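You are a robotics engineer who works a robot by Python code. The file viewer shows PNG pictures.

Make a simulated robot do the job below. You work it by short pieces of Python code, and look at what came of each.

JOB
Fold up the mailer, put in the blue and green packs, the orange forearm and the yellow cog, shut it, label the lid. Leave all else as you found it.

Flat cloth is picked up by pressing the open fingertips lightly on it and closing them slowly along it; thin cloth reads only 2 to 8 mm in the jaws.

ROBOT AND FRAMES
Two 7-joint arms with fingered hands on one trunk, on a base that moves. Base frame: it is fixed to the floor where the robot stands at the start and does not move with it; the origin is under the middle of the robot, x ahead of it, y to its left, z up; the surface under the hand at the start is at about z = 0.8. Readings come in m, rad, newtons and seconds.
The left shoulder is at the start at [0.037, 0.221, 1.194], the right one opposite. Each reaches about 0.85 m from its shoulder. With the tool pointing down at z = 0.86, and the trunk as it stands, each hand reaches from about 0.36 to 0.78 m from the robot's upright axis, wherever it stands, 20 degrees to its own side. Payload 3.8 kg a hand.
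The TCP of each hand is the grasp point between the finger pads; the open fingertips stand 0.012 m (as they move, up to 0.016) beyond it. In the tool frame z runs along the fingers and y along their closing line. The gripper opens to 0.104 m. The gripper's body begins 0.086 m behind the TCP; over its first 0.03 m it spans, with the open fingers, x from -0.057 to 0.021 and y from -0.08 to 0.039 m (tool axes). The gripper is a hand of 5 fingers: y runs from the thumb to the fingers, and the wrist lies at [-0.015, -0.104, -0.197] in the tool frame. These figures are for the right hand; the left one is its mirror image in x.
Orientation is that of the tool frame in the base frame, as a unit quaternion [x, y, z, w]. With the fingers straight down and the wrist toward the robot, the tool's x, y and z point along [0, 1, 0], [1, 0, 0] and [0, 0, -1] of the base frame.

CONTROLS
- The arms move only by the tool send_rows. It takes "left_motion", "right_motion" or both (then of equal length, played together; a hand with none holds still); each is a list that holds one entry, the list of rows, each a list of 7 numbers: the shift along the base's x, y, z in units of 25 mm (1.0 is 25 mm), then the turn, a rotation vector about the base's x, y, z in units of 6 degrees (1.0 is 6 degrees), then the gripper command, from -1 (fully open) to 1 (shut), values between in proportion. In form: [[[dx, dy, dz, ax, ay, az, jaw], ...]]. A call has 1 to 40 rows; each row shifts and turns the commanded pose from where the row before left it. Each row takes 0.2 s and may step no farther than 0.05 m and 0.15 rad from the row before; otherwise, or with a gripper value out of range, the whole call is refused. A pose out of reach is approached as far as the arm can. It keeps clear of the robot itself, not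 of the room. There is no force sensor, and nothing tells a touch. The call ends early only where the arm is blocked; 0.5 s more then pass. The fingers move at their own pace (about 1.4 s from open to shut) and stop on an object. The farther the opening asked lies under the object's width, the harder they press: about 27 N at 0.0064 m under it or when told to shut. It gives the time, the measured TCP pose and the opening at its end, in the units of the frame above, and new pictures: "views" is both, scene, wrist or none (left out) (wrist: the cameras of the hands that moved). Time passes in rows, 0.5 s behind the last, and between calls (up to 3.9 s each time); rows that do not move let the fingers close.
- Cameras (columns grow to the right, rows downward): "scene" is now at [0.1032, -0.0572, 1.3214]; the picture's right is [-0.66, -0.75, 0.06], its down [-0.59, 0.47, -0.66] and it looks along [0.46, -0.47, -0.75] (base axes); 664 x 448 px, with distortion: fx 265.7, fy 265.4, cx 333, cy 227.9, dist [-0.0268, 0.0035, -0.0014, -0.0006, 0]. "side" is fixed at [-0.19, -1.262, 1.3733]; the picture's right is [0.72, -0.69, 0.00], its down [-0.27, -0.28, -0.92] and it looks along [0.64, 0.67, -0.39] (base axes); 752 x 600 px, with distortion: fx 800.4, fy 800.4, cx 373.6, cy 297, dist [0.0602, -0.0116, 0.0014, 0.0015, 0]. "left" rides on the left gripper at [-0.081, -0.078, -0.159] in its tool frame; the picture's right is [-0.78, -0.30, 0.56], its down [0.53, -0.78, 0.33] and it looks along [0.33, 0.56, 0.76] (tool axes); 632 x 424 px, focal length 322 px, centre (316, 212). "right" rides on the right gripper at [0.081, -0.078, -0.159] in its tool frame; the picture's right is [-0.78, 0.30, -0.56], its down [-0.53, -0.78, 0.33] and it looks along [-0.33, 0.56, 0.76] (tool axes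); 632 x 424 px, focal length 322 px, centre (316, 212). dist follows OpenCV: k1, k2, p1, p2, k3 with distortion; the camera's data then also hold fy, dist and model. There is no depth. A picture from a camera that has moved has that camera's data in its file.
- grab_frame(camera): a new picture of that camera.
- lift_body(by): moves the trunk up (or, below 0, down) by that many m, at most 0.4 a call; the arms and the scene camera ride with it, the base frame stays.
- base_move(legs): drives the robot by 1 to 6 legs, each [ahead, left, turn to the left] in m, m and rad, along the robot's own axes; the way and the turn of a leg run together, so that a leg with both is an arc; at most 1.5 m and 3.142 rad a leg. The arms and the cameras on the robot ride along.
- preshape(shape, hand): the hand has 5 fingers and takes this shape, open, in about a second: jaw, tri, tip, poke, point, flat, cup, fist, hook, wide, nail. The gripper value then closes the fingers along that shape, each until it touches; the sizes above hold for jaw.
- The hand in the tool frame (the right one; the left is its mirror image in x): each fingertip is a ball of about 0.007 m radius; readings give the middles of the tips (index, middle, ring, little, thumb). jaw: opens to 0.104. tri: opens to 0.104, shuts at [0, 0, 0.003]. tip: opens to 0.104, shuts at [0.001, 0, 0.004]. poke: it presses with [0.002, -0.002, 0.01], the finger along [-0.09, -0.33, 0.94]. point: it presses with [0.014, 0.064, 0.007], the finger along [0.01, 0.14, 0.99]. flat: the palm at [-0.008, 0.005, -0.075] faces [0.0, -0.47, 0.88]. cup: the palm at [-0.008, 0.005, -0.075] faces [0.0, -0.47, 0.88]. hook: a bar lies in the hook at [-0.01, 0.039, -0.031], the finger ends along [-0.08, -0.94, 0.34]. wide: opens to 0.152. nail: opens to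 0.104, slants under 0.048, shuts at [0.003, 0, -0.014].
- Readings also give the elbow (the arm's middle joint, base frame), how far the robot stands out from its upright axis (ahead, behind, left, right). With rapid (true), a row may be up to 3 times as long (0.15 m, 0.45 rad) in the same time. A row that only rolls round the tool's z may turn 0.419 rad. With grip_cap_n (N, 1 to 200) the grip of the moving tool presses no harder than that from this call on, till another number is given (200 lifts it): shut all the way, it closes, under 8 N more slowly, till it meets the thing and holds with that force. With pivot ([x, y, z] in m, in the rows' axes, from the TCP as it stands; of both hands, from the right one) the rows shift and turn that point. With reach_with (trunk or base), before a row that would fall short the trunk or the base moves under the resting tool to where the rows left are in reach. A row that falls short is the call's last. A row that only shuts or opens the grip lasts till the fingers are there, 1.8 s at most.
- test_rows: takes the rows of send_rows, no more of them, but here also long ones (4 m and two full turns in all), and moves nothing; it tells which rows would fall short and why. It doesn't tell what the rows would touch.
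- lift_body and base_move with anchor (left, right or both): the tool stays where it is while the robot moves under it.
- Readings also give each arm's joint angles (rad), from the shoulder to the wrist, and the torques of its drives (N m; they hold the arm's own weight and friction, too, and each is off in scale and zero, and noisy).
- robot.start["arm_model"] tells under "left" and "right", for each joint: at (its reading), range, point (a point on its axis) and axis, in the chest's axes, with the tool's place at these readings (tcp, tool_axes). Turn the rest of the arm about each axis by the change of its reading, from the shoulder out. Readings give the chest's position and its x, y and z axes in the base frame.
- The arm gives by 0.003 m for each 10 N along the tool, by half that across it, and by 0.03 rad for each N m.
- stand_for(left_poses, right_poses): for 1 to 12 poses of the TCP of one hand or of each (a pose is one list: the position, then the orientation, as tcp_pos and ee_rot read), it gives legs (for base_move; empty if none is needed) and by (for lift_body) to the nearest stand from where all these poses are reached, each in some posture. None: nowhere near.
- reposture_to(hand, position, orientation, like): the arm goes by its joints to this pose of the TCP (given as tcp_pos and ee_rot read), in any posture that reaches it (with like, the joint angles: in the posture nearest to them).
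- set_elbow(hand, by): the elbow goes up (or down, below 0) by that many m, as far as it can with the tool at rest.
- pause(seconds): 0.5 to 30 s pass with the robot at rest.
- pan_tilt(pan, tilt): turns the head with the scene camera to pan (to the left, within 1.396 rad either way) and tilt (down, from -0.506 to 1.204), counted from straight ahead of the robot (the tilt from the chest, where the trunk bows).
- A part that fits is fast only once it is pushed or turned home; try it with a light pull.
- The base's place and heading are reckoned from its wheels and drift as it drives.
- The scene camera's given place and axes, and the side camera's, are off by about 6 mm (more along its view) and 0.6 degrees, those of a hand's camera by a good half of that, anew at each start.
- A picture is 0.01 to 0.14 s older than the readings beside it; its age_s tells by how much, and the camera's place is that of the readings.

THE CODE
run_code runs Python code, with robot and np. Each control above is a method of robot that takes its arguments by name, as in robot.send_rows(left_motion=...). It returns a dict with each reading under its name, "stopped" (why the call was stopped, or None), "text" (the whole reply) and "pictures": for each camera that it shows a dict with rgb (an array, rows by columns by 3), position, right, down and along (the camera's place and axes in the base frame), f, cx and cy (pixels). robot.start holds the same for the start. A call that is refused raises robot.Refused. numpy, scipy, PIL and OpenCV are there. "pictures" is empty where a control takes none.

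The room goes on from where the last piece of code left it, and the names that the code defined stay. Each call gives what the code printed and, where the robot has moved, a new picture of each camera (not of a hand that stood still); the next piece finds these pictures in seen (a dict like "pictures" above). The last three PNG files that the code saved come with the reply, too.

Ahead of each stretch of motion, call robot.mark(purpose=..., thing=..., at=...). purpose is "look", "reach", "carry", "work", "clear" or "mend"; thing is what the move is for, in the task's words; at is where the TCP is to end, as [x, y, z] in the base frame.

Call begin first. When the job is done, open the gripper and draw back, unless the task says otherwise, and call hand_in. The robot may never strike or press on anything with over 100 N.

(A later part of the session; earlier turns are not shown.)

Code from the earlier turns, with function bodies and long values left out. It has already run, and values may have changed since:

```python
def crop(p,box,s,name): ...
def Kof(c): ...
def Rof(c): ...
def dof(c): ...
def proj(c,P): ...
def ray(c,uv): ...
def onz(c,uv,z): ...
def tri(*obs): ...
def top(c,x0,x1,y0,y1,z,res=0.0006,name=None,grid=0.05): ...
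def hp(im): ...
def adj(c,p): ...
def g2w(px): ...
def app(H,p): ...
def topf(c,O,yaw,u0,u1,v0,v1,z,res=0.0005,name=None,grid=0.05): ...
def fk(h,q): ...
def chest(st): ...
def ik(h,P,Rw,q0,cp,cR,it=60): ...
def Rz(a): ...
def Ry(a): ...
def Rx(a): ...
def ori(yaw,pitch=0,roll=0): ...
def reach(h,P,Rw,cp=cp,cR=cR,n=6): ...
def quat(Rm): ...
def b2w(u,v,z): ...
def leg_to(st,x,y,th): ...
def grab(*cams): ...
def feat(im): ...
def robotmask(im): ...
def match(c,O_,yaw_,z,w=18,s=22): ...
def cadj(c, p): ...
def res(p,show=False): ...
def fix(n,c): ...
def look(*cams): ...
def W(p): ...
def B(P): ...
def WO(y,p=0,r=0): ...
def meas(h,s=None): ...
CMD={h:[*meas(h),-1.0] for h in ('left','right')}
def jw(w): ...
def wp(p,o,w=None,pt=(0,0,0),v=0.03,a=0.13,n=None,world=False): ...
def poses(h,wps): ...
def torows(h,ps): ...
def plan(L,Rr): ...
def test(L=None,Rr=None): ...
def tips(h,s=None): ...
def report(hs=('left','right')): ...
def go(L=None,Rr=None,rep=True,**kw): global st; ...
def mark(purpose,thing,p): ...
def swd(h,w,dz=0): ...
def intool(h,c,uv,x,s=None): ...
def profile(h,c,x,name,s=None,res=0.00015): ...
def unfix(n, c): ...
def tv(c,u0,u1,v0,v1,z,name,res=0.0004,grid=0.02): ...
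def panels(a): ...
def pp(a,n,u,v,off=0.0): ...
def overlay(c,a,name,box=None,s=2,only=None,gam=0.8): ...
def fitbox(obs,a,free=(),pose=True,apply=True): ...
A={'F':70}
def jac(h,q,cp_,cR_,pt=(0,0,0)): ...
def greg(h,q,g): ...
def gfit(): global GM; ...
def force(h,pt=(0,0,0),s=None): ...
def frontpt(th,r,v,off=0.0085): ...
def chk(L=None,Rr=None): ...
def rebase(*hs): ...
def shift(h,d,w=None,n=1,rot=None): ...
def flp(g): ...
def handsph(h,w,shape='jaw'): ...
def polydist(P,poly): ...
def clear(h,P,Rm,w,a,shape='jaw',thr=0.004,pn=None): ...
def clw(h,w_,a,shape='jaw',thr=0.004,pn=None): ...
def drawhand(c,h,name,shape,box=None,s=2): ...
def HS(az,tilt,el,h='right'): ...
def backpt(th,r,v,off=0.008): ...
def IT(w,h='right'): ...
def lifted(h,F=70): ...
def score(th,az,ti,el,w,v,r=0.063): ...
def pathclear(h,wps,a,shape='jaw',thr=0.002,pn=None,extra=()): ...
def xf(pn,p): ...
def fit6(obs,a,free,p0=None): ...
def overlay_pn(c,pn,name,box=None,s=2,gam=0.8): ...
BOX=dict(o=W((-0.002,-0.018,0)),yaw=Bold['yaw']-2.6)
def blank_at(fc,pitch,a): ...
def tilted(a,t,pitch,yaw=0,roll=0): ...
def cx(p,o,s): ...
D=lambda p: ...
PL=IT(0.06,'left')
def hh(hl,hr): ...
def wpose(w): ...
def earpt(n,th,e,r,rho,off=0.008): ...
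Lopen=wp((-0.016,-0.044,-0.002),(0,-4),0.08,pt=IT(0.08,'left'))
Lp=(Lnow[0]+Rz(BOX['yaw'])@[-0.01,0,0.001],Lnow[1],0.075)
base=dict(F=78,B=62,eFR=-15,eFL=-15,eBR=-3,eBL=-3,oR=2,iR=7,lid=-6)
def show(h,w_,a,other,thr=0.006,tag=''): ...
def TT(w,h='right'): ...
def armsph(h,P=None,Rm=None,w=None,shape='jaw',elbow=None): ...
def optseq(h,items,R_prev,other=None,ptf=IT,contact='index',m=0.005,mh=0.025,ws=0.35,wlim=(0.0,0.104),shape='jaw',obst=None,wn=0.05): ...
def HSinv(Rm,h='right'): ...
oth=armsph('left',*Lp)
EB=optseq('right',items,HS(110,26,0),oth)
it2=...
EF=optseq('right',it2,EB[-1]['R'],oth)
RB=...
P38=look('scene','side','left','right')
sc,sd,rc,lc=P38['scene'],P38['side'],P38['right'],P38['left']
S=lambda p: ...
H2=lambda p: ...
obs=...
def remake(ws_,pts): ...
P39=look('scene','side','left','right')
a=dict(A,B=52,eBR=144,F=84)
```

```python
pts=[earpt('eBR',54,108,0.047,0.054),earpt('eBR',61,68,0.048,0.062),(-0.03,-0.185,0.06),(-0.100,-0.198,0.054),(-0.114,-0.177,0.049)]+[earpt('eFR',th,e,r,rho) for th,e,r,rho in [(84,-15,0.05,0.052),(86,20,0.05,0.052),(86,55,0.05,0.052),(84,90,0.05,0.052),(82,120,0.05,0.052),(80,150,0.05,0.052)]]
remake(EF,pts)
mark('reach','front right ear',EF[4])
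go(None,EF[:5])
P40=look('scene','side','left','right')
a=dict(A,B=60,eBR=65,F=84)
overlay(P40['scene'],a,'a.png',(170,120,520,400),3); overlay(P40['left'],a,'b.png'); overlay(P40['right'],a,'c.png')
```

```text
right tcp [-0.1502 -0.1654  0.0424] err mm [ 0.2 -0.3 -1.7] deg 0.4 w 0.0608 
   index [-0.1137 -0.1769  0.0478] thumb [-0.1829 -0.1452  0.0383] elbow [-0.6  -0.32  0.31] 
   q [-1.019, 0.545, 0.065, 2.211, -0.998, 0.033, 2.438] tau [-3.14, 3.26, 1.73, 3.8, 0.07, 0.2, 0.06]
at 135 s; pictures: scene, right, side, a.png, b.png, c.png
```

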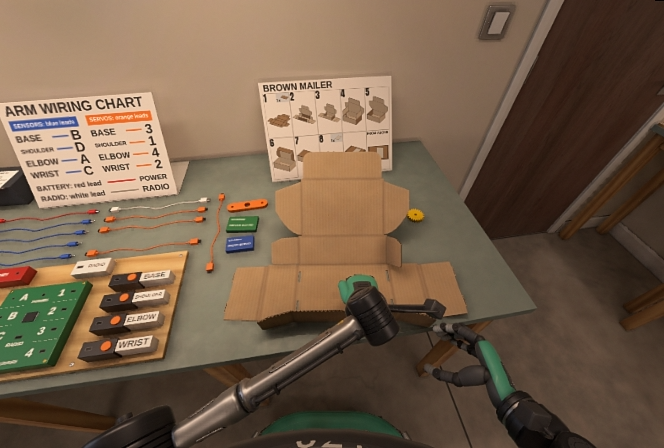

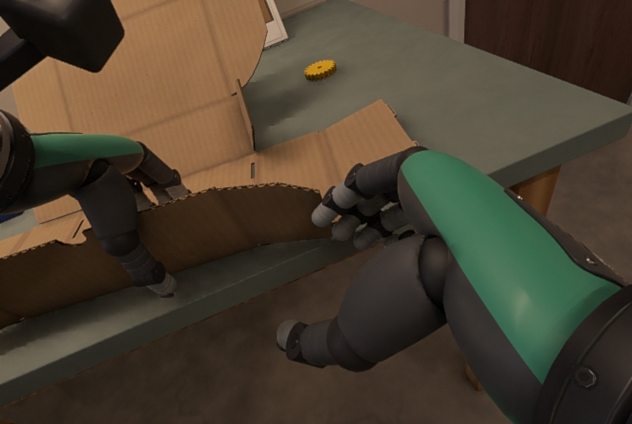

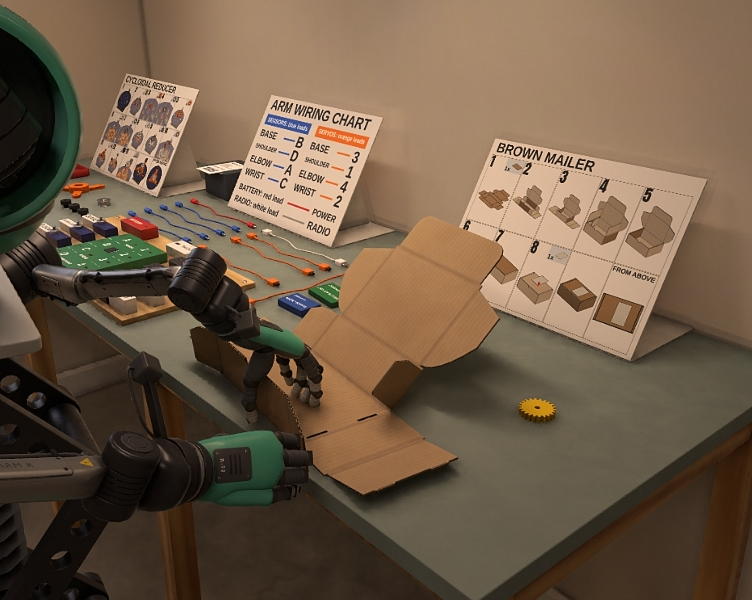

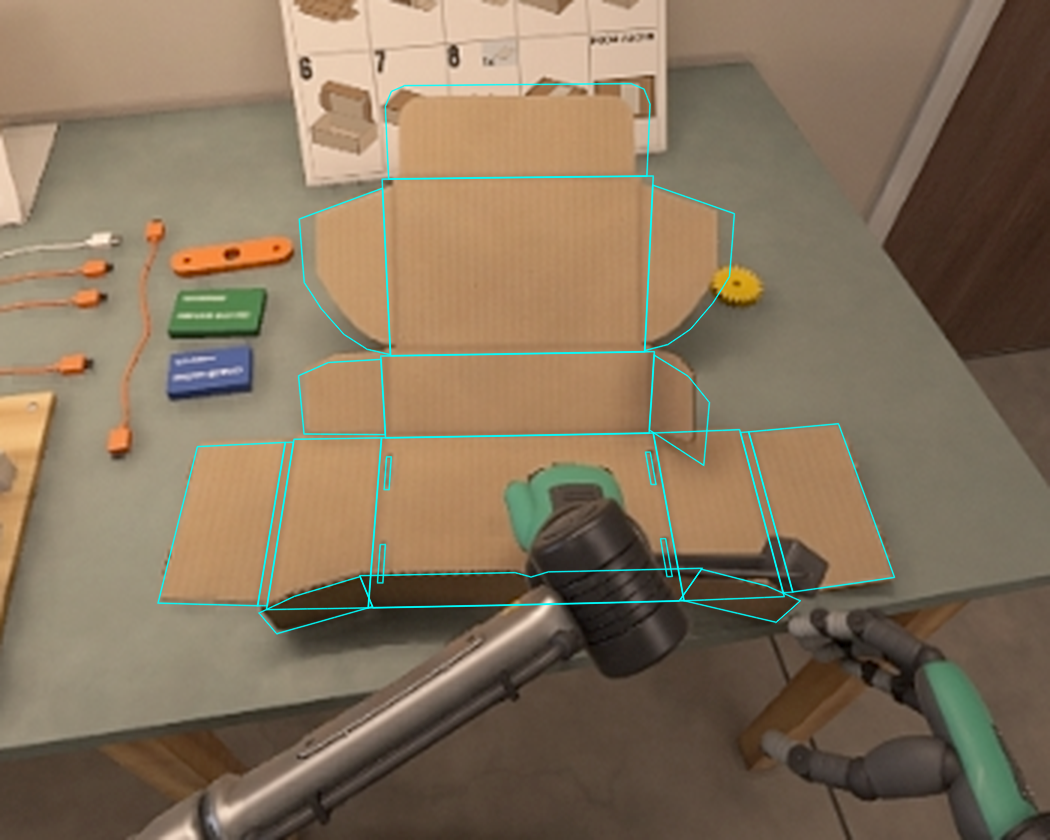

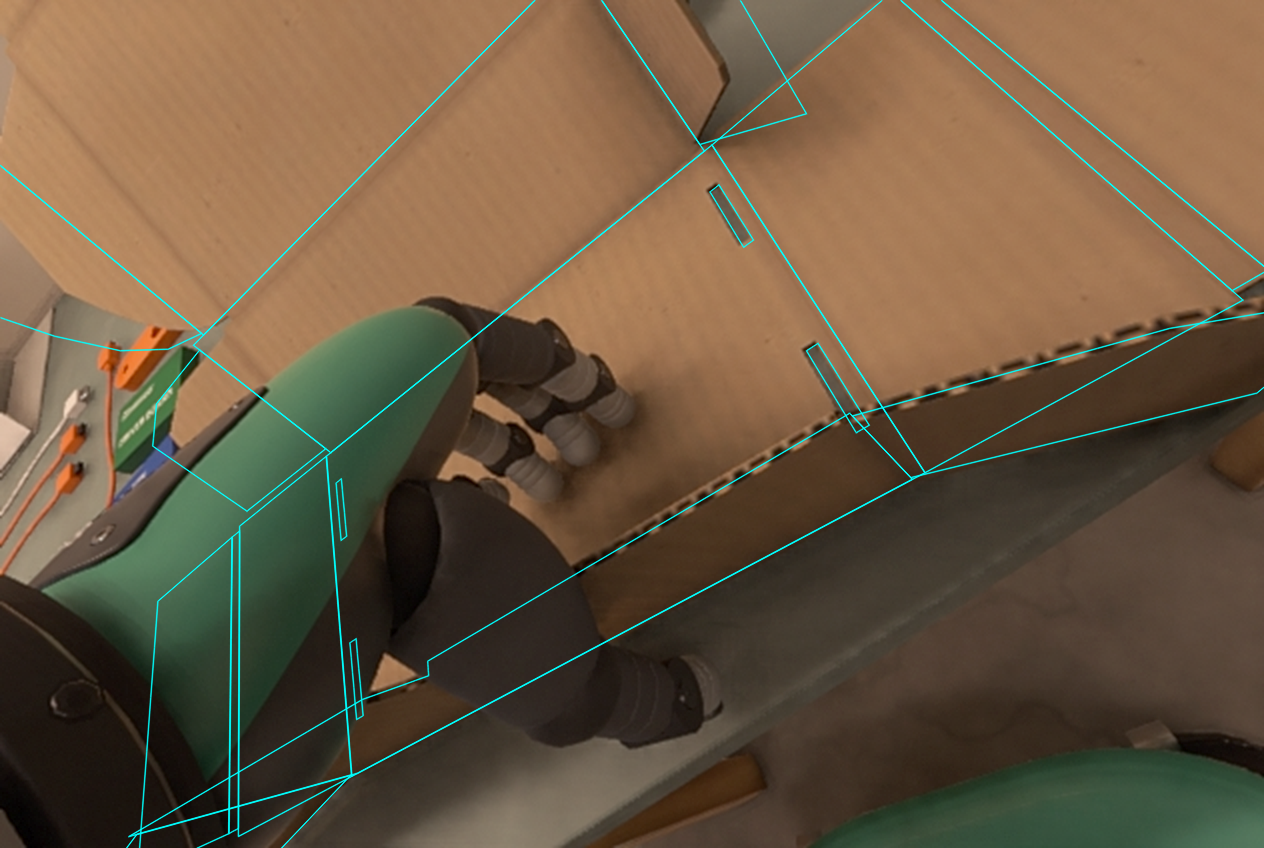

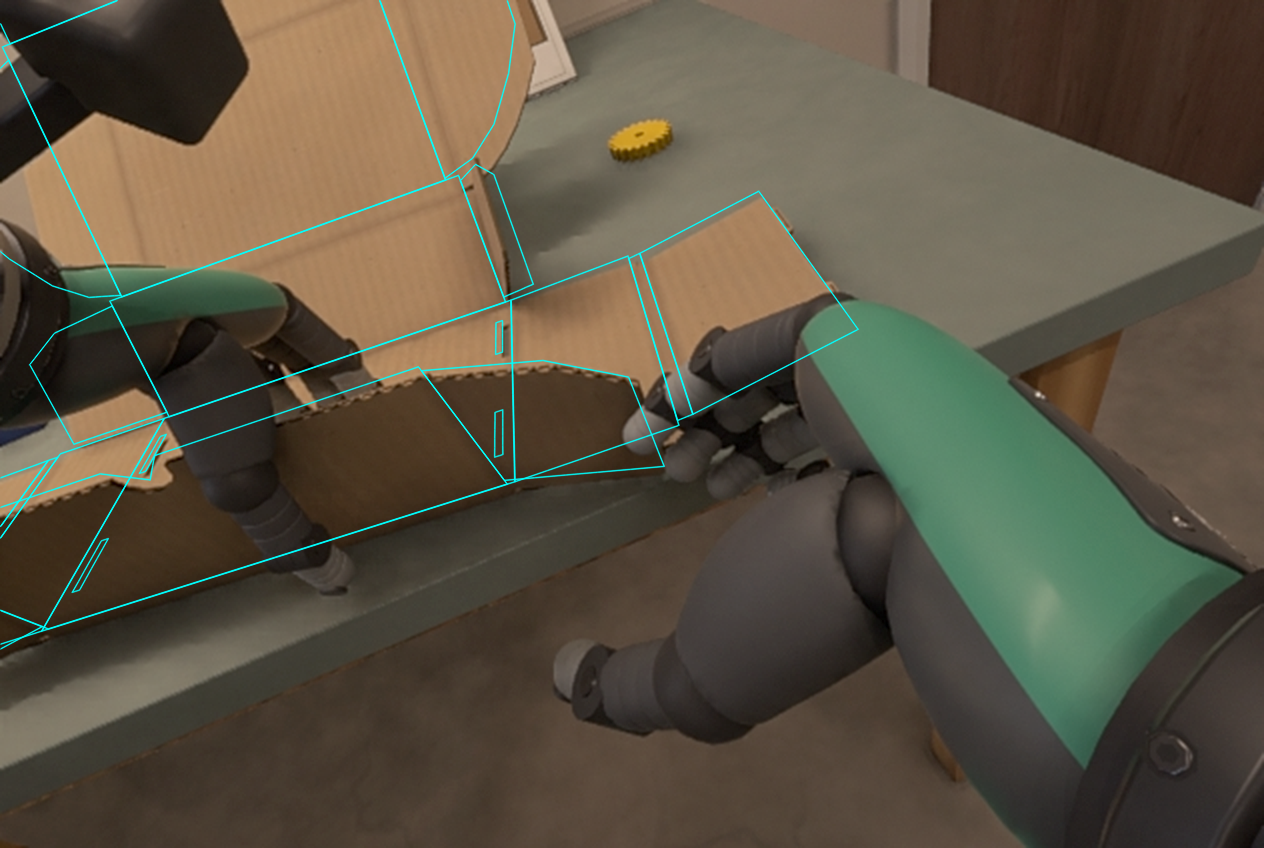

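```python
remake(EF[5:],[earpt('eFR',th,e,r,rho) for th,e,r,rho in [(84,-15,0.05,0.052),(86,20,0.05,0.052),(86,55,0.05,0.052),(84,90,0.05,0.052),(83,120,0.05,0.052),(82,148,0.05,0.052)]])
Lp=(*meas('left'),0.079)
for w_ in EF[8:]: print(hh(Lp,wpose(w_)))
mark('work','front right ear',EF[-1])
go(None,EF[5:]); print(force('right',EF[-1]['pt']))
P41=look('scene','side','left','right')
A.update(B=46,eBR=73,F=83)
a=dict(A,eFR=145)
overlay(P41['scene'],a,'a.png',(170,120,520,400),3); overlay(P41['left'],a,'b.png'); overlay(P41['right'],a,'c.png')
```

```text
(35, 'cam', 'cam')
(28, 'cam', 'cam')
(22, 'thumb', 'thumb_tip')
right tcp [-0.0833 -0.0783  0.0451] err mm [ 0.7 -1.   1.8] deg 0.4 w 0.0624 
   index [-0.0463 -0.0745  0.0576] thumb [-0.1197 -0.0732  0.0329] elbow [-0.48 -0.39  0.27] 
   q [-0.483, 0.836, -0.36, 2.061, -0.96, 0.017, 2.313] tau [2.09, 4.77, 2.5, 3.61, -0.01, 0.36, 0.03]
(array([-1.4, -1.1,  2.2]), array([-0.11, -0.82,  0.83, -0.6 , -0.02,  0.18, -0.  ]))
at 138 s; pictures: scene, right, left, side, a.png, b.png, c.png
```

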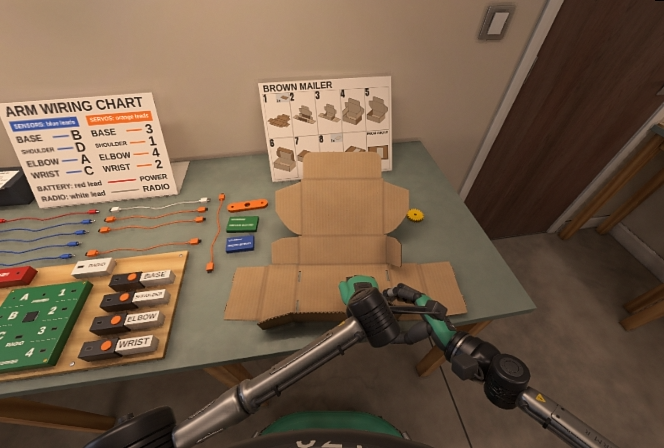

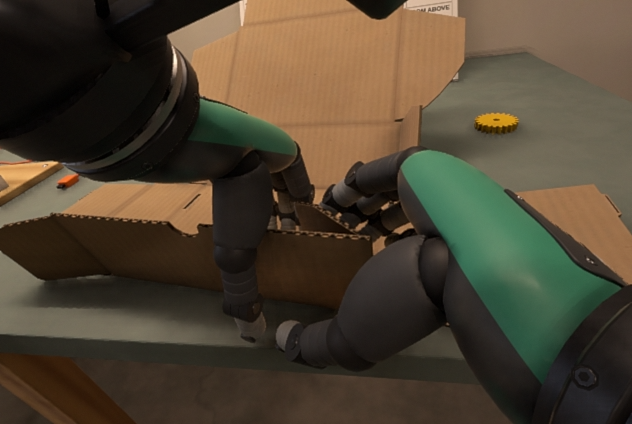

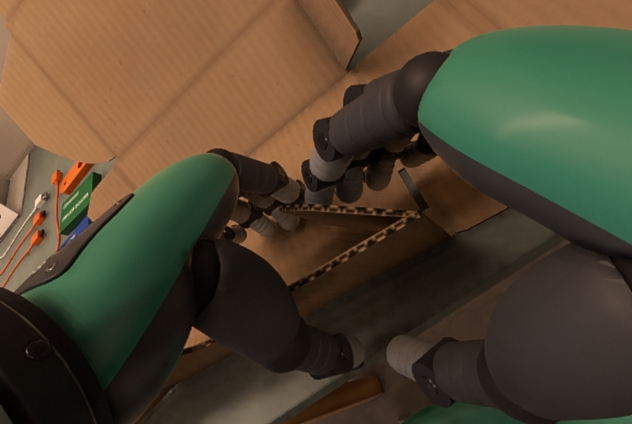

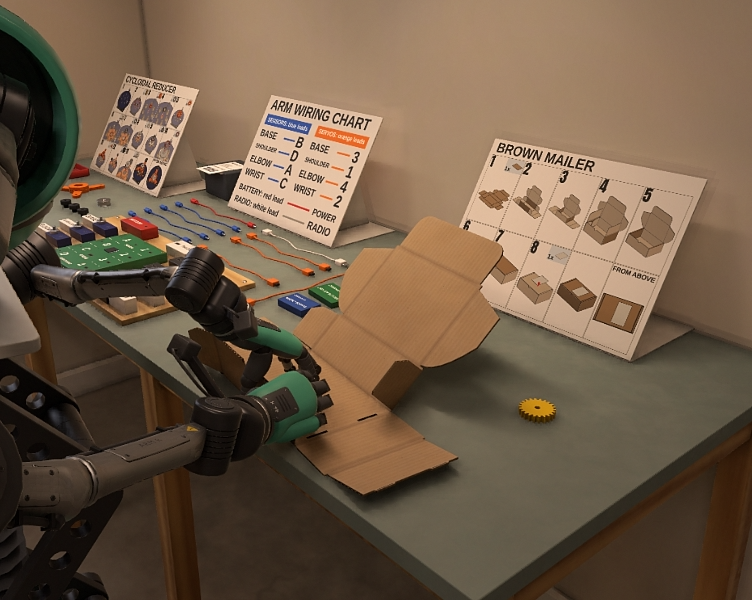

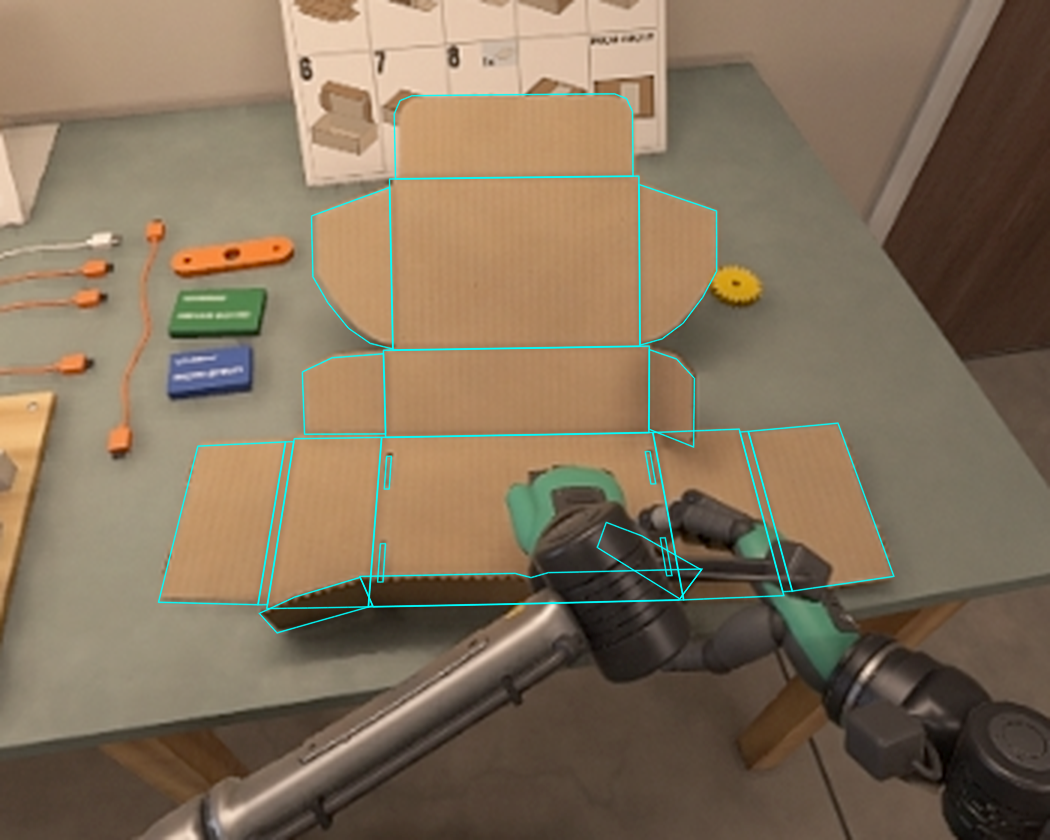

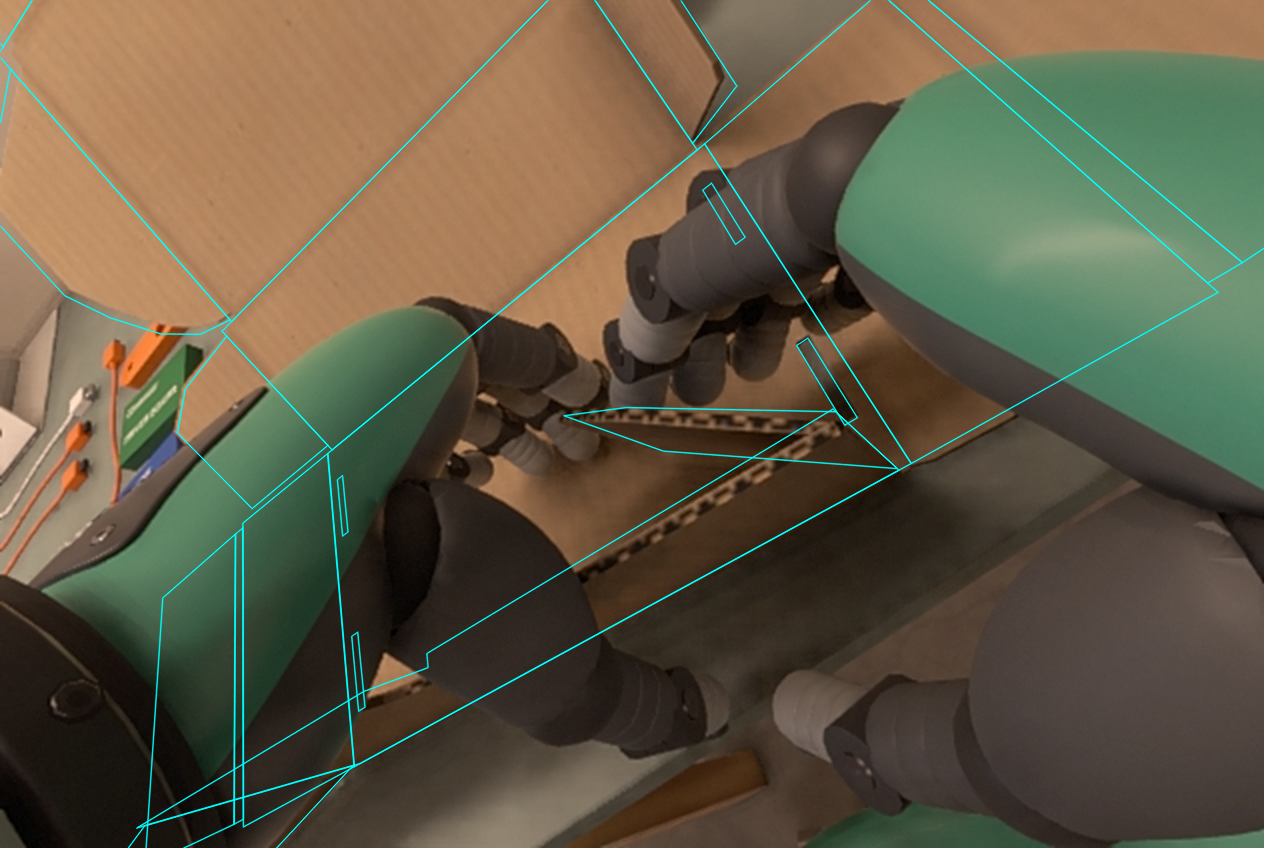

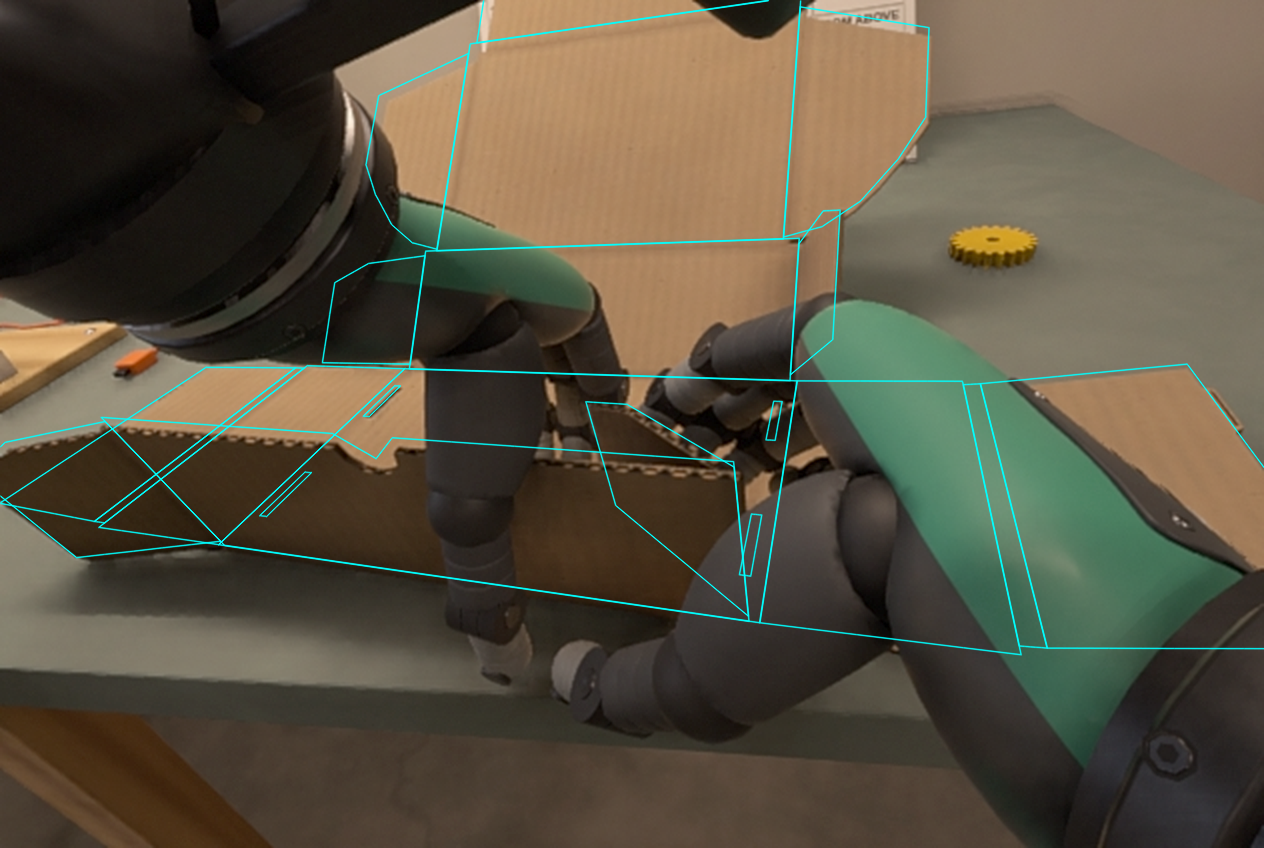

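```python
def mind(h,P,Rm,w,pn,shape='jaw'):
    C,r,nm=handsph(h,w,shape); X=B(P+C@Rm.T); out={'table':X[:,2]-r}
    for k,poly in pn.items(): out[k]=polydist(X,poly)-r-0.001
    return X,nm,out
aU=dict(A,B=88,eFR=70,eBL=0,eFL=-13,F=76,lid=-2)
pnU={k:v for k,v in panels(aU).items() if k in('B','eBL','flL','lid','eFL')}
res=[]
for az in range(70,135,8):
  for ti in range(15,75,6):
    for el in range(10,85,6):
      Rm=HS(az,ti,el,'left')
      for w in (0.02,0.03,0.04,0.05):
        d=B(W((0,0,0))+Rm@(np.array(IT(w,'left'))-TT(w)))
        if not(0.034<d[2]<0.058) or d[0]<0.017: continue
        for vt in (0.065,0.08,0.092):
            ut=0.0835-d[0]
            if vt+d[1]>0.104: continue
            P=W((ut,vt,0.0095))-Rm@TT(w)
            X,nm,o=mind('left',P,Rm,w,pnU)
            o['table'][nm=='thumb_tip']=1; o['B'][nm=='index_tip']=1; o['B'][nm=='thumb_tip']+=0.004; o['B'][nm=='index']+=0.002
            k=min(o,key=lambda k:o[k].min()); res.append((round(o[k].min()*1000,1),az,ti,el,w,vt,round(ut,3),(d+[ut,vt,0.0095]).round(3),k,str(nm[o[k].argmin()])))
res.sort(key=lambda r:-r[0])
for r_ in res[:25]: print(r_)
print([r_ for r_ in res if r_[5]==0.065][:5]); print([r_ for r_ in res if r_[5]==0.08][:8])
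```

```text
(np.float64(-6.1), 70, 33, 52, 0.04, 0.092, np.float64(0.047), array([0.084, 0.077, 0.048]), 'flL', 'index')
(np.float64(-6.3), 70, 33, 64, 0.03, 0.092, np.float64(0.062), array([0.084, 0.074, 0.045]), 'lid', 'index')
(np.float64(-6.4), 70, 39, 46, 0.05, 0.092, np.float64(0.034), array([0.084, 0.075, 0.048]), 'lid', 'index')
(np.float64(-6.5), 70, 39, 46, 0.05, 0.08, np.float64(0.034), array([0.084, 0.063, 0.048]), 'flL', 'middle')
(np.float64(-6.6), 78, 27, 64, 0.05, 0.092, np.float64(0.055), array([0.084, 0.069, 0.063]), 'flL', 'index')
(np.float64(-7.0), 70, 39, 52, 0.04, 0.092, np.float64(0.046), array([0.084, 0.073, 0.045]), 'flL', 'middle')
(np.float64(-7.2), 70, 33, 58, 0.04, 0.092, np.float64(0.051), array([0.084, 0.074, 0.051]), 'lid', 'index')
(np.float64(-7.2), 78, 27, 52, 0.03, 0.092, np.float64(0.057), array([0.084, 0.078, 0.044]), 'eBL', 'palm1')
(np.float64(-7.3), 78, 27, 70, 0.05, 0.092, np.float64(0.061), array([0.084, 0.066, 0.065]), 'lid', 'index')
(np.float64(-7.4), 70, 39, 40, 0.05, 0.092, np.float64(0.03), array([0.084, 0.079, 0.045]), 'eBL', 'ring')
(np.float64(-7.4), 94, 27, 58, 0.05, 0.092, np.float64(0.056), array([0.084, 0.062, 0.061]), 'eBL', 'palm1')
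(np.float64(-7.5), 70, 33, 46, 0.05, 0.092, np.float64(0.035), array([0.084, 0.079, 0.052]), 'flL', 'index')
(np.float64(-7.5), 70, 39, 52, 0.05, 0.08, np.float64(0.038), array([0.084, 0.059, 0.051]), 'flL', 'middle')
(np.float64(-7.5), 70, 39, 52, 0.05, 0.092, np.float64(0.038), array([0.084, 0.071, 0.051]), 'flL', 'middle')
(np.float64(-7.6), 70, 33, 70, 0.03, 0.092, np.float64(0.066), array([0.084, 0.072, 0.046]), 'lid', 'index')
(np.float64(-7.6), 78, 39, 52, 0.04, 0.092, np.float64(0.049), array([0.084, 0.068, 0.045]), 'flL', 'index')
(np.float64(-7.7), 70, 39, 40, 0.05, 0.08, np.float64(0.03), array([0.084, 0.067, 0.045]), 'eBL', 'ring')
(np.float64(-7.7), 102, 33, 40, 0.05, 0.092, np.float64(0.044), array([0.084, 0.057, 0.048]), 'eBL', 'palm1')
(np.float64(-7.8), 70, 45, 46, 0.05, 0.08, np.float64(0.032), array([0.084, 0.059, 0.045]), 'flL', 'middle')
(np.float64(-7.8), 70, 45, 46, 0.05, 0.092, np.float64(0.032), array([0.084, 0.071, 0.045]), 'flL', 'middle')
(np.float64(-7.8), 78, 27, 46, 0.04, 0.092, np.float64(0.046), array([0.084, 0.078, 0.048]), 'eBL', 'palm1')
(np.float64(-7.8), 86, 27, 58, 0.04, 0.092, np.float64(0.058), array([0.084, 0.07 , 0.053]), 'eBL', 'palm1')
(np.float64(-7.8), 94, 27, 52, 0.04, 0.092, np.float64(0.056), array([0.084, 0.068, 0.051]), 'eBL', 'palm1')
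(np.float64(-7.8), 94, 27, 58, 0.04, 0.092, np.float64(0.061), array([0.084, 0.067, 0.053]), 'eBL', 'palm0')
(np.float64(-7.8), 102, 33, 46, 0.05, 0.092, np.float64(0.05), array([0.084, 0.055, 0.052]), 'eBL', 'thumb')
[(np.float64(-8.3), 70, 33, 64, 0.05, 0.065, np.float64(0.05), array([0.084, 0.041, 0.06 ]), 'lid', 'index'), (np.float64(-8.3), 126, 27, 46, 0.05, 0.065, np.float64(0.065), array([0.083, 0.021, 0.054]), 'B', 'thumb'), (np.float64(-8.7), 70, 39, 40, 0.05, 0.065, np.float64(0.03), array([0.084, 0.052, 0.045]), 'eBL', 'little'), (np.float64(-8.8), 70, 33, 70, 0.05, 0.065, np.float64(0.056), array([0.084, 0.037, 0.062]), 'lid', 'middle'), (np.float64(-8.8), 134, 27, 40, 0.05, 0.065, np.float64(0.066), array([0.084, 0.017, 0.05 ]), 'B', 'thumb')]
[(np.float64(-6.5), 70, 39, 46, 0.05, 0.08, np.float64(0.034), array([0.084, 0.063, 0.048]), 'flL', 'middle'), (np.float64(-7.5), 70, 39, 52, 0.05, 0.08, np.float64(0.038), array([0.084, 0.059, 0.051]), 'flL', 'middle'), (np.float64(-7.7), 70, 39, 40, 0.05, 0.08, np.float64(0.03), array([0.084, 0.067, 0.045]), 'eBL', 'ring'), (np.float64(-7.8), 70, 45, 46, 0.05, 0.08, np.float64(0.032), array([0.084, 0.059, 0.045]), 'flL', 'middle'), (np.float64(-7.9), 70, 27, 70, 0.05, 0.08, np.float64(0.058), array([0.084, 0.058, 0.065]), 'flL', 'middle'), (np.float64(-8.2), 70, 27, 58, 0.04, 0.08, np.float64(0.053), array([0.084, 0.066, 0.053]), 'eBL', 'palm2'), (np.float64(-8.2), 70, 27, 64, 0.05, 0.08, np.float64(0.052), array([0.084, 0.061, 0.063]), 'lid', 'index'), (np.float64(-8.3), 70, 33, 52, 0.05, 0.08, np.float64(0.04), array([0.084, 0.063, 0.055]), 'lid', 'index')]
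at 138 s; pictures: none, as the robot has not moved
```

```python
aU=dict(A,B=88,eFR=70,eBL=76,eFL=-13,F=74,lid=-2)
pnU={k:v for k,v in panels(aU).items() if k in('B','eBL','flL','lid','eFL')}
res=[]
for az in range(70,135,6):
  for ti in range(15,70,5):
    for el in range(5,60,4):
      Rm=HS(az,ti,el,'left')
      for w in (0.08,0.092,0.104):
        d=B(W((0,0,0))+Rm@(np.array(IT(w,'left'))-TT(w)))
        if not(0.034<d[2]<0.056): continue
        for vt in (0.065,0.08):
            ut=0.0835-d[0]
            if vt+d[1]>0.104: continue
            P=W((ut,vt,0.0095))-Rm@TT(w)
            X,nm,o=mind('left',P,Rm,w,pnU)
            o['table'][nm=='thumb_tip']=1; o['B'][nm=='index_tip']=1; o['B'][nm=='index']+=0.002
            k=min(o,key=lambda k:o[k].min()); res.append((float(round(o[k].min()*1000,1)),az,ti,el,w,vt,float(round(ut,3)),(d+[ut,vt,0.0095]).round(3),k,str(nm[o[k].argmin()])))
res.sort(key=lambda r:-r[0])
for r_ in res[:15]: print(r_)
for r_ in [r_ for r_ in res if r_[5]==0.065][:8]: print(r_)
```

```text
(4.6, 130, 50, 57, 0.08, 0.08, 0.089, array([0.083, 0.001, 0.062]), 'lid', 'index_tip')
(0.6, 124, 55, 57, 0.08, 0.08, 0.083, array([ 0.084, -0.003,  0.056]), 'B', 'thumb_tip')
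(0.5, 130, 50, 53, 0.08, 0.08, 0.083, array([ 0.084, -0.001,  0.06 ]), 'B', 'thumb_tip')
(0.3, 124, 60, 57, 0.08, 0.08, 0.085, array([ 0.084, -0.006,  0.05 ]), 'flL', 'cam')
(-0.1, 130, 55, 57, 0.08, 0.08, 0.092, array([ 0.084, -0.003,  0.056]), 'flL', 'cam')
(-0.2, 124, 55, 57, 0.092, 0.08, 0.082, array([ 0.084, -0.014,  0.062]), 'B', 'thumb_tip')
(-0.9, 130, 55, 53, 0.08, 0.08, 0.086, array([ 0.084, -0.004,  0.054]), 'flL', 'cam')
(-1.8, 88, 20, 21, 0.08, 0.08, -0.004, array([0.084, 0.068, 0.046]), 'eBL', 'thumb')
(-1.8, 124, 50, 57, 0.08, 0.065, 0.081, array([ 0.084, -0.014,  0.062]), 'B', 'thumb_tip')
(-1.8, 124, 50, 57, 0.08, 0.08, 0.081, array([0.084, 0.001, 0.062]), 'B', 'thumb_tip')
(-2.4, 130, 45, 53, 0.08, 0.065, 0.08, array([ 0.084, -0.012,  0.065]), 'B', 'thumb_tip')
(-2.4, 130, 45, 53, 0.08, 0.08, 0.08, array([0.084, 0.003, 0.065]), 'B', 'thumb_tip')
(-2.6, 76, 20, 17, 0.092, 0.08, -0.017, array([0.084, 0.091, 0.044]), 'eBL', 'index')
(-2.6, 88, 20, 21, 0.092, 0.08, -0.015, array([0.084, 0.067, 0.05 ]), 'eBL', 'index')
(-2.7, 88, 20, 25, 0.092, 0.08, -0.012, array([0.084, 0.065, 0.057]), 'eBL', 'index')
(-1.8, 124, 50, 57, 0.08, 0.065, 0.081, array([ 0.084, -0.014,  0.062]), 'B', 'thumb_tip')
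(-2.4, 130, 45, 53, 0.08, 0.065, 0.08, array([ 0.084, -0.012,  0.065]), 'B', 'thumb_tip')
(-4.8, 124, 65, 53, 0.092, 0.065, 0.08, array([ 0.084, -0.036,  0.046]), 'flL', 'cam')
(-5.0, 70, 25, 25, 0.104, 0.065, -0.024, array([0.084, 0.078, 0.059]), 'B', 'middle')
(-5.4, 70, 30, 25, 0.08, 0.065, -0.003, array([0.084, 0.071, 0.048]), 'eBL', 'index')
(-5.5, 124, 65, 53, 0.104, 0.065, 0.078, array([ 0.084, -0.047,  0.05 ]), 'flL', 'cam')
(-5.6, 82, 25, 21, 0.104, 0.065, -0.027, array([0.084, 0.059, 0.053]), 'eBL', 'middle')
(-5.7, 70, 20, 29, 0.092, 0.065, -0.009, array([0.084, 0.077, 0.063]), 'lid', 'index')
at 138 s; pictures: none, as the robot has not moved
```

```python
def mirror(w_):
    Z=Rz(BOX['yaw']); M=np.diag([1,-1,1.]); o=dict(w_); o['P']=W(M@B(w_['P'])); o['R']=Z@M@Z.T@w_['R']@np.diag([-1,1,1.]); o['pt']=w_['pt']*[-1,1,1]; return o
def both(L,Rr,a,thr=0.003,hthr=20):
    ps,n=plan(L,Rr)
    for i in range(n):
        pl=ps['left'][i] if 'left' in ps else CMD['left']; pr=ps['right'][i] if 'right' in ps else CMD['right']
        f=lambda p:(p[0],p[1],(1-p[2])/2*0.104); aa=a(i) if callable(a) else a
        d=hh(f(pl),f(pr)); cl=clear('left',*f(pl),aa,thr=thr) if 'left' in ps else {}; cr=clear('right',*f(pr),aa,thr=thr) if 'right' in ps else {}
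        if d[0]<hthr or cl or cr: print(i,d if d[0]<hthr else '','L',{k[0]+':'+k[1]:v for k,v in cl.items()},'R',{k[0]+':'+k[1]:v for k,v in cr.items()})
PR8=IT(0.08)
Rr=[wp(earpt('eFR',81,110,0.052,0.053),HS(70,39,18),0.062,pt=IT(0.062),n=1),wp(earpt('eFR',81,68,0.056,0.055),HS(70,42,16),0.064,pt=IT(0.064),n=2),
    wp((-0.035,-0.14,0.105),HS(72,60,8),0.07,pt=IT(0.07),n=3),wp((-0.022,-0.06,0.112),(0,2,8),0.08,pt=PR8,n=4),wp((-0.018,0.022,0.085),(0,-3),0.08,pt=PR8,n=3),wp((-0.016,0.03,0.022),(0,-4),0.08,pt=PR8,n=3),wp((-0.016,0.03,-0.003),(0,-4),0.08,pt=PR8,n=3)]
PL8=IT(0.08,'left')
L=[1,wp((-0.016,-0.042,0.03),(0,-3),0.08,pt=PL8,n=2),wp((-0.02,0.01,0.1),(0,0,0),0.08,pt=PL8,n=3),wp((-0.05,0.12,0.125),HS(72,66,4,'left'),0.07,pt=IT(0.07,'left'),n=4),wp((-0.125,0.168,0.1),HS(56,45,6,'left'),0.065,pt=IT(0.065,'left'),n=4),wp((-0.123,0.167,0.052),HS(48,35,9,'left'),0.066,pt=IT(0.066,'left'),n=3)]
a=dict(A,F=76,eFR=70,eFL=-13)
both(L,Rr,a); chk(L,Rr)
```

```text
0  L {'table:ring_tip': -5, 'table:middle_tip': -9, 'table:index_tip': -8, 'table:thumb_tip': -1, 'F:thumb': -10} R {'eFR:middle': -7, 'eFR:ring_tip': -8, 'eFR:index': 2, 'eFR:ring': -3}
1  L {'F:thumb': -1} R {'eFR:middle': 2, 'eFR:index': -7, 'eFR:index_tip': -3, 'eFR:middle_tip': -7}
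2  L {} R {'eFR:index_tip': 1}
3  L {} R {'eFR:index_tip': 0}
15  L {} R {'F:thumb': 2}
16  L {} R {'F:thumb': 0}
17  L {} R {'table:ring_tip': 2, 'table:middle_tip': -2, 'table:index_tip': -1, 'F:thumb': -3}
18  L {} R {'table:ring_tip': -6, 'table:middle_tip': -10, 'table:index_tip': -9, 'table:thumb_tip': -2, 'F:thumb': -7}
19 rows: left hand would fall short: row 10, 11, 12, 13, 14 (row 10: joint 4 at its end (1 is at the shoulder); short by 0.014 m and 0.052 rad; another posture of the arm reaches the last pose; with reach_with the robot looks for a place from which the rows are in reach)
left
at 138 s; pictures: scene, side
```

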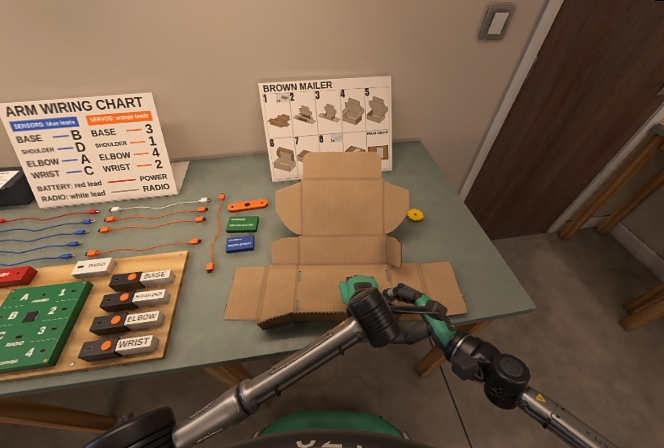

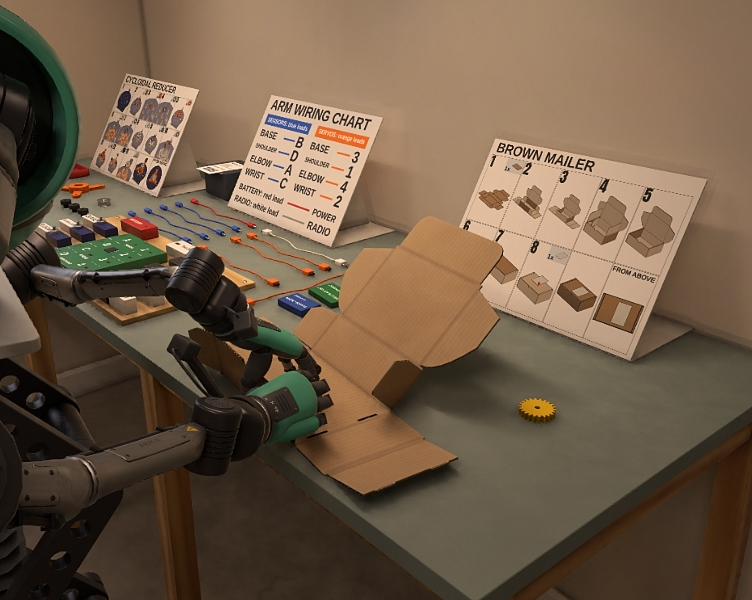

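```python
LW=lambda p,az,ti,el,w,n=None: wp(p,HS(az,ti,el,'left'),w,pt=IT(w,'left'),n=n)
L=[1,wp((-0.016,-0.042,0.03),(0,-3),0.08,pt=PL8,n=2),wp((-0.02,0.0,0.1),(0,0,0),0.08,pt=PL8,n=3),LW((-0.025,0.10,0.125),82,62,2,0.07,4),LW((-0.05,0.195,0.085),72,38,0,0.06,4),LW((-0.115,0.204,0.052),62,32,2,0.06,3),LW((-0.124,0.176,0.049),52,32,7,0.064,2)]
for w_ in L[1:]: print(swd('left',w_),end=' ')
both(L,Rr,a); chk(L,Rr)
```

```text
0.422 0.356 0.267 0.307 0.327 0.335 0  L {'table:ring_tip': -5, 'table:middle_tip': -9, 'table:index_tip': -8, 'table:thumb_tip': -1, 'F:thumb': -10} R {'eFR:middle': -7, 'eFR:ring_tip': -8, 'eFR:index': 2, 'eFR:ring': -3}
1  L {'F:thumb': -1} R {'eFR:middle': 2, 'eFR:index': -7, 'eFR:index_tip': -3, 'eFR:middle_tip': -7}
2  L {} R {'eFR:index_tip': 1}
3  L {} R {'eFR:index_tip': 0}
5 (17, 'cam', 'cam') L {} R {}
15  L {} R {'F:thumb': 2}
16  L {} R {'F:thumb': 0}
17  L {} R {'table:ring_tip': 2, 'table:middle_tip': -2, 'table:index_tip': -1, 'F:thumb': -3}
18  L {} R {'table:ring_tip': -6, 'table:middle_tip': -10, 'table:index_tip': -9, 'table:thumb_tip': -2, 'F:thumb': -7}
19 rows: ok
at 138 s; pictures: scene, side
```

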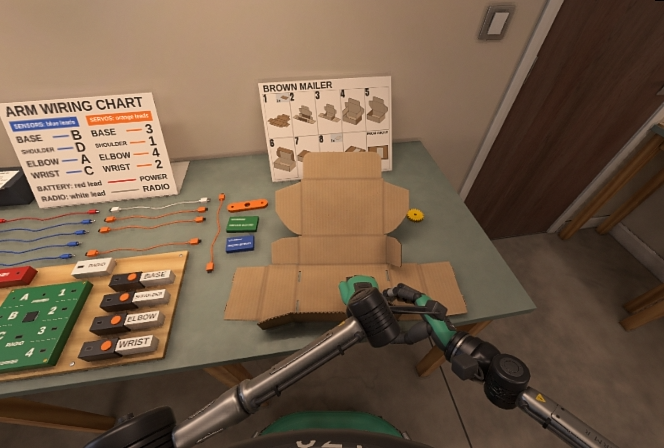

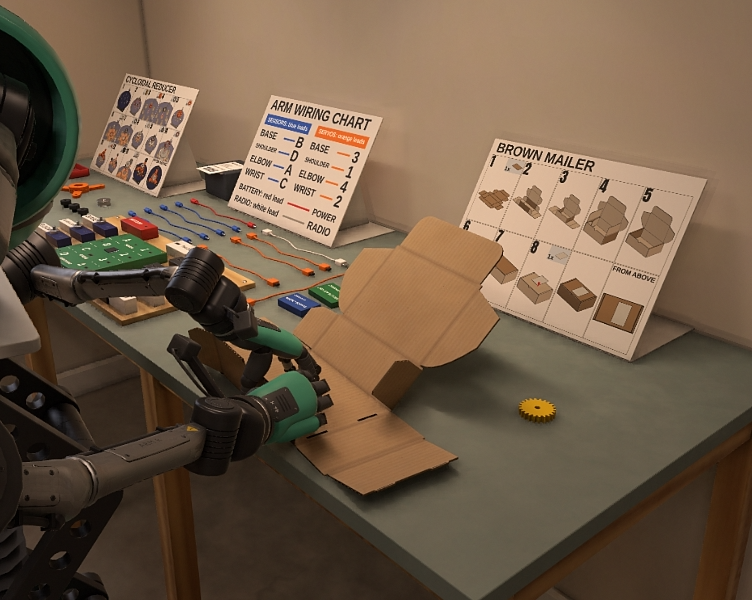

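```python
L=[1,wp((-0.016,-0.042,0.03),(0,-3),0.08,pt=PL8,n=1),wp((-0.014,0.005,0.098),(0,-2,0),0.08,pt=PL8,n=3),LW((0.002,0.105,0.118),86,58,0,0.066,4),LW((-0.04,0.2,0.08),74,36,0,0.058,4),LW((-0.115,0.204,0.052),62,32,2,0.06,3),LW((-0.124,0.176,0.049),52,32,7,0.064,2)]
for w_ in L[1:]: print(swd('left',w_),end=' ')
both(L,Rr,a,hthr=25)
if chk(L,Rr):
    mark('reach','front left ear',L[-1]); go(L,Rr); print(force('right',PR8))
P42=look('scene','side','left','right')
a=dict(A,F=83,eFR=72,eFL=-13)
overlay(P42['scene'],a,'a.png',(170,120,520,400),3); overlay(P42['left'],a,'b.png'); overlay(P42['right'],a,'c.png')
```

```text
0.422 0.36 0.298 0.326 0.327 0.335 0  L {'table:ring_tip': -5, 'table:middle_tip': -9, 'table:index_tip': -8, 'table:thumb_tip': -1, 'F:thumb': -10} R {'eFR:middle': -7, 'eFR:ring_tip': -8, 'eFR:index': 2, 'eFR:ring': -3}
1  L {} R {'eFR:middle': 2, 'eFR:index': -7, 'eFR:index_tip': -3, 'eFR:middle_tip': -7}
2  L {} R {'eFR:index_tip': 1}
3  L {} R {'eFR:index_tip': 0}
15  L {} R {'F:thumb': 2}
16  L {} R {'F:thumb': 0}
17  L {} R {'table:ring_tip': 2, 'table:middle_tip': -2, 'table:index_tip': -1, 'F:thumb': -3}
18  L {} R {'table:ring_tip': -6, 'table:middle_tip': -10, 'table:index_tip': -9, 'table:thumb_tip': -2, 'F:thumb': -7}
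19 rows: ok
left tcp [-0.1604  0.1606  0.0428] err mm [-0.9  0.9  0.7] deg 0.6 w 0.0637 
   index [-0.1248  0.1768  0.0497] thumb [-0.1913  0.1375  0.0368] elbow [-0.63  0.32  0.29] 
   q [-1.038, 0.176, -0.124, 2.211, 0.34, 0.08, 0.766] tau [-4.74, 0.59, 0.04, 7.09, -0.01, 1.04, 0.1]
right tcp [-0.0579  0.0253  0.013 ] err mm [4.7 1.3 8.7] deg 2.9 w 0.0812 
   index [-0.0104  0.0314  0.0079] thumb [-0.1077  0.0249  0.0112] elbow [-0.29 -0.29  0.21] 
   q [0.412, 0.464, -1.18, 1.981, -0.063, -1.449, 1.213] tau [0.41, 2.69, -0.55, -2.61, 2.56, -0.58, -0.03]
(array([ 0.2, -2.3, 21.4]), array([ 0.17, -0.5 ,  1.5 , -0.13,  0.3 , -0.06,  0.19]))
at 143 s; pictures: scene, right, left, side, a.png, b.png, c.png
```

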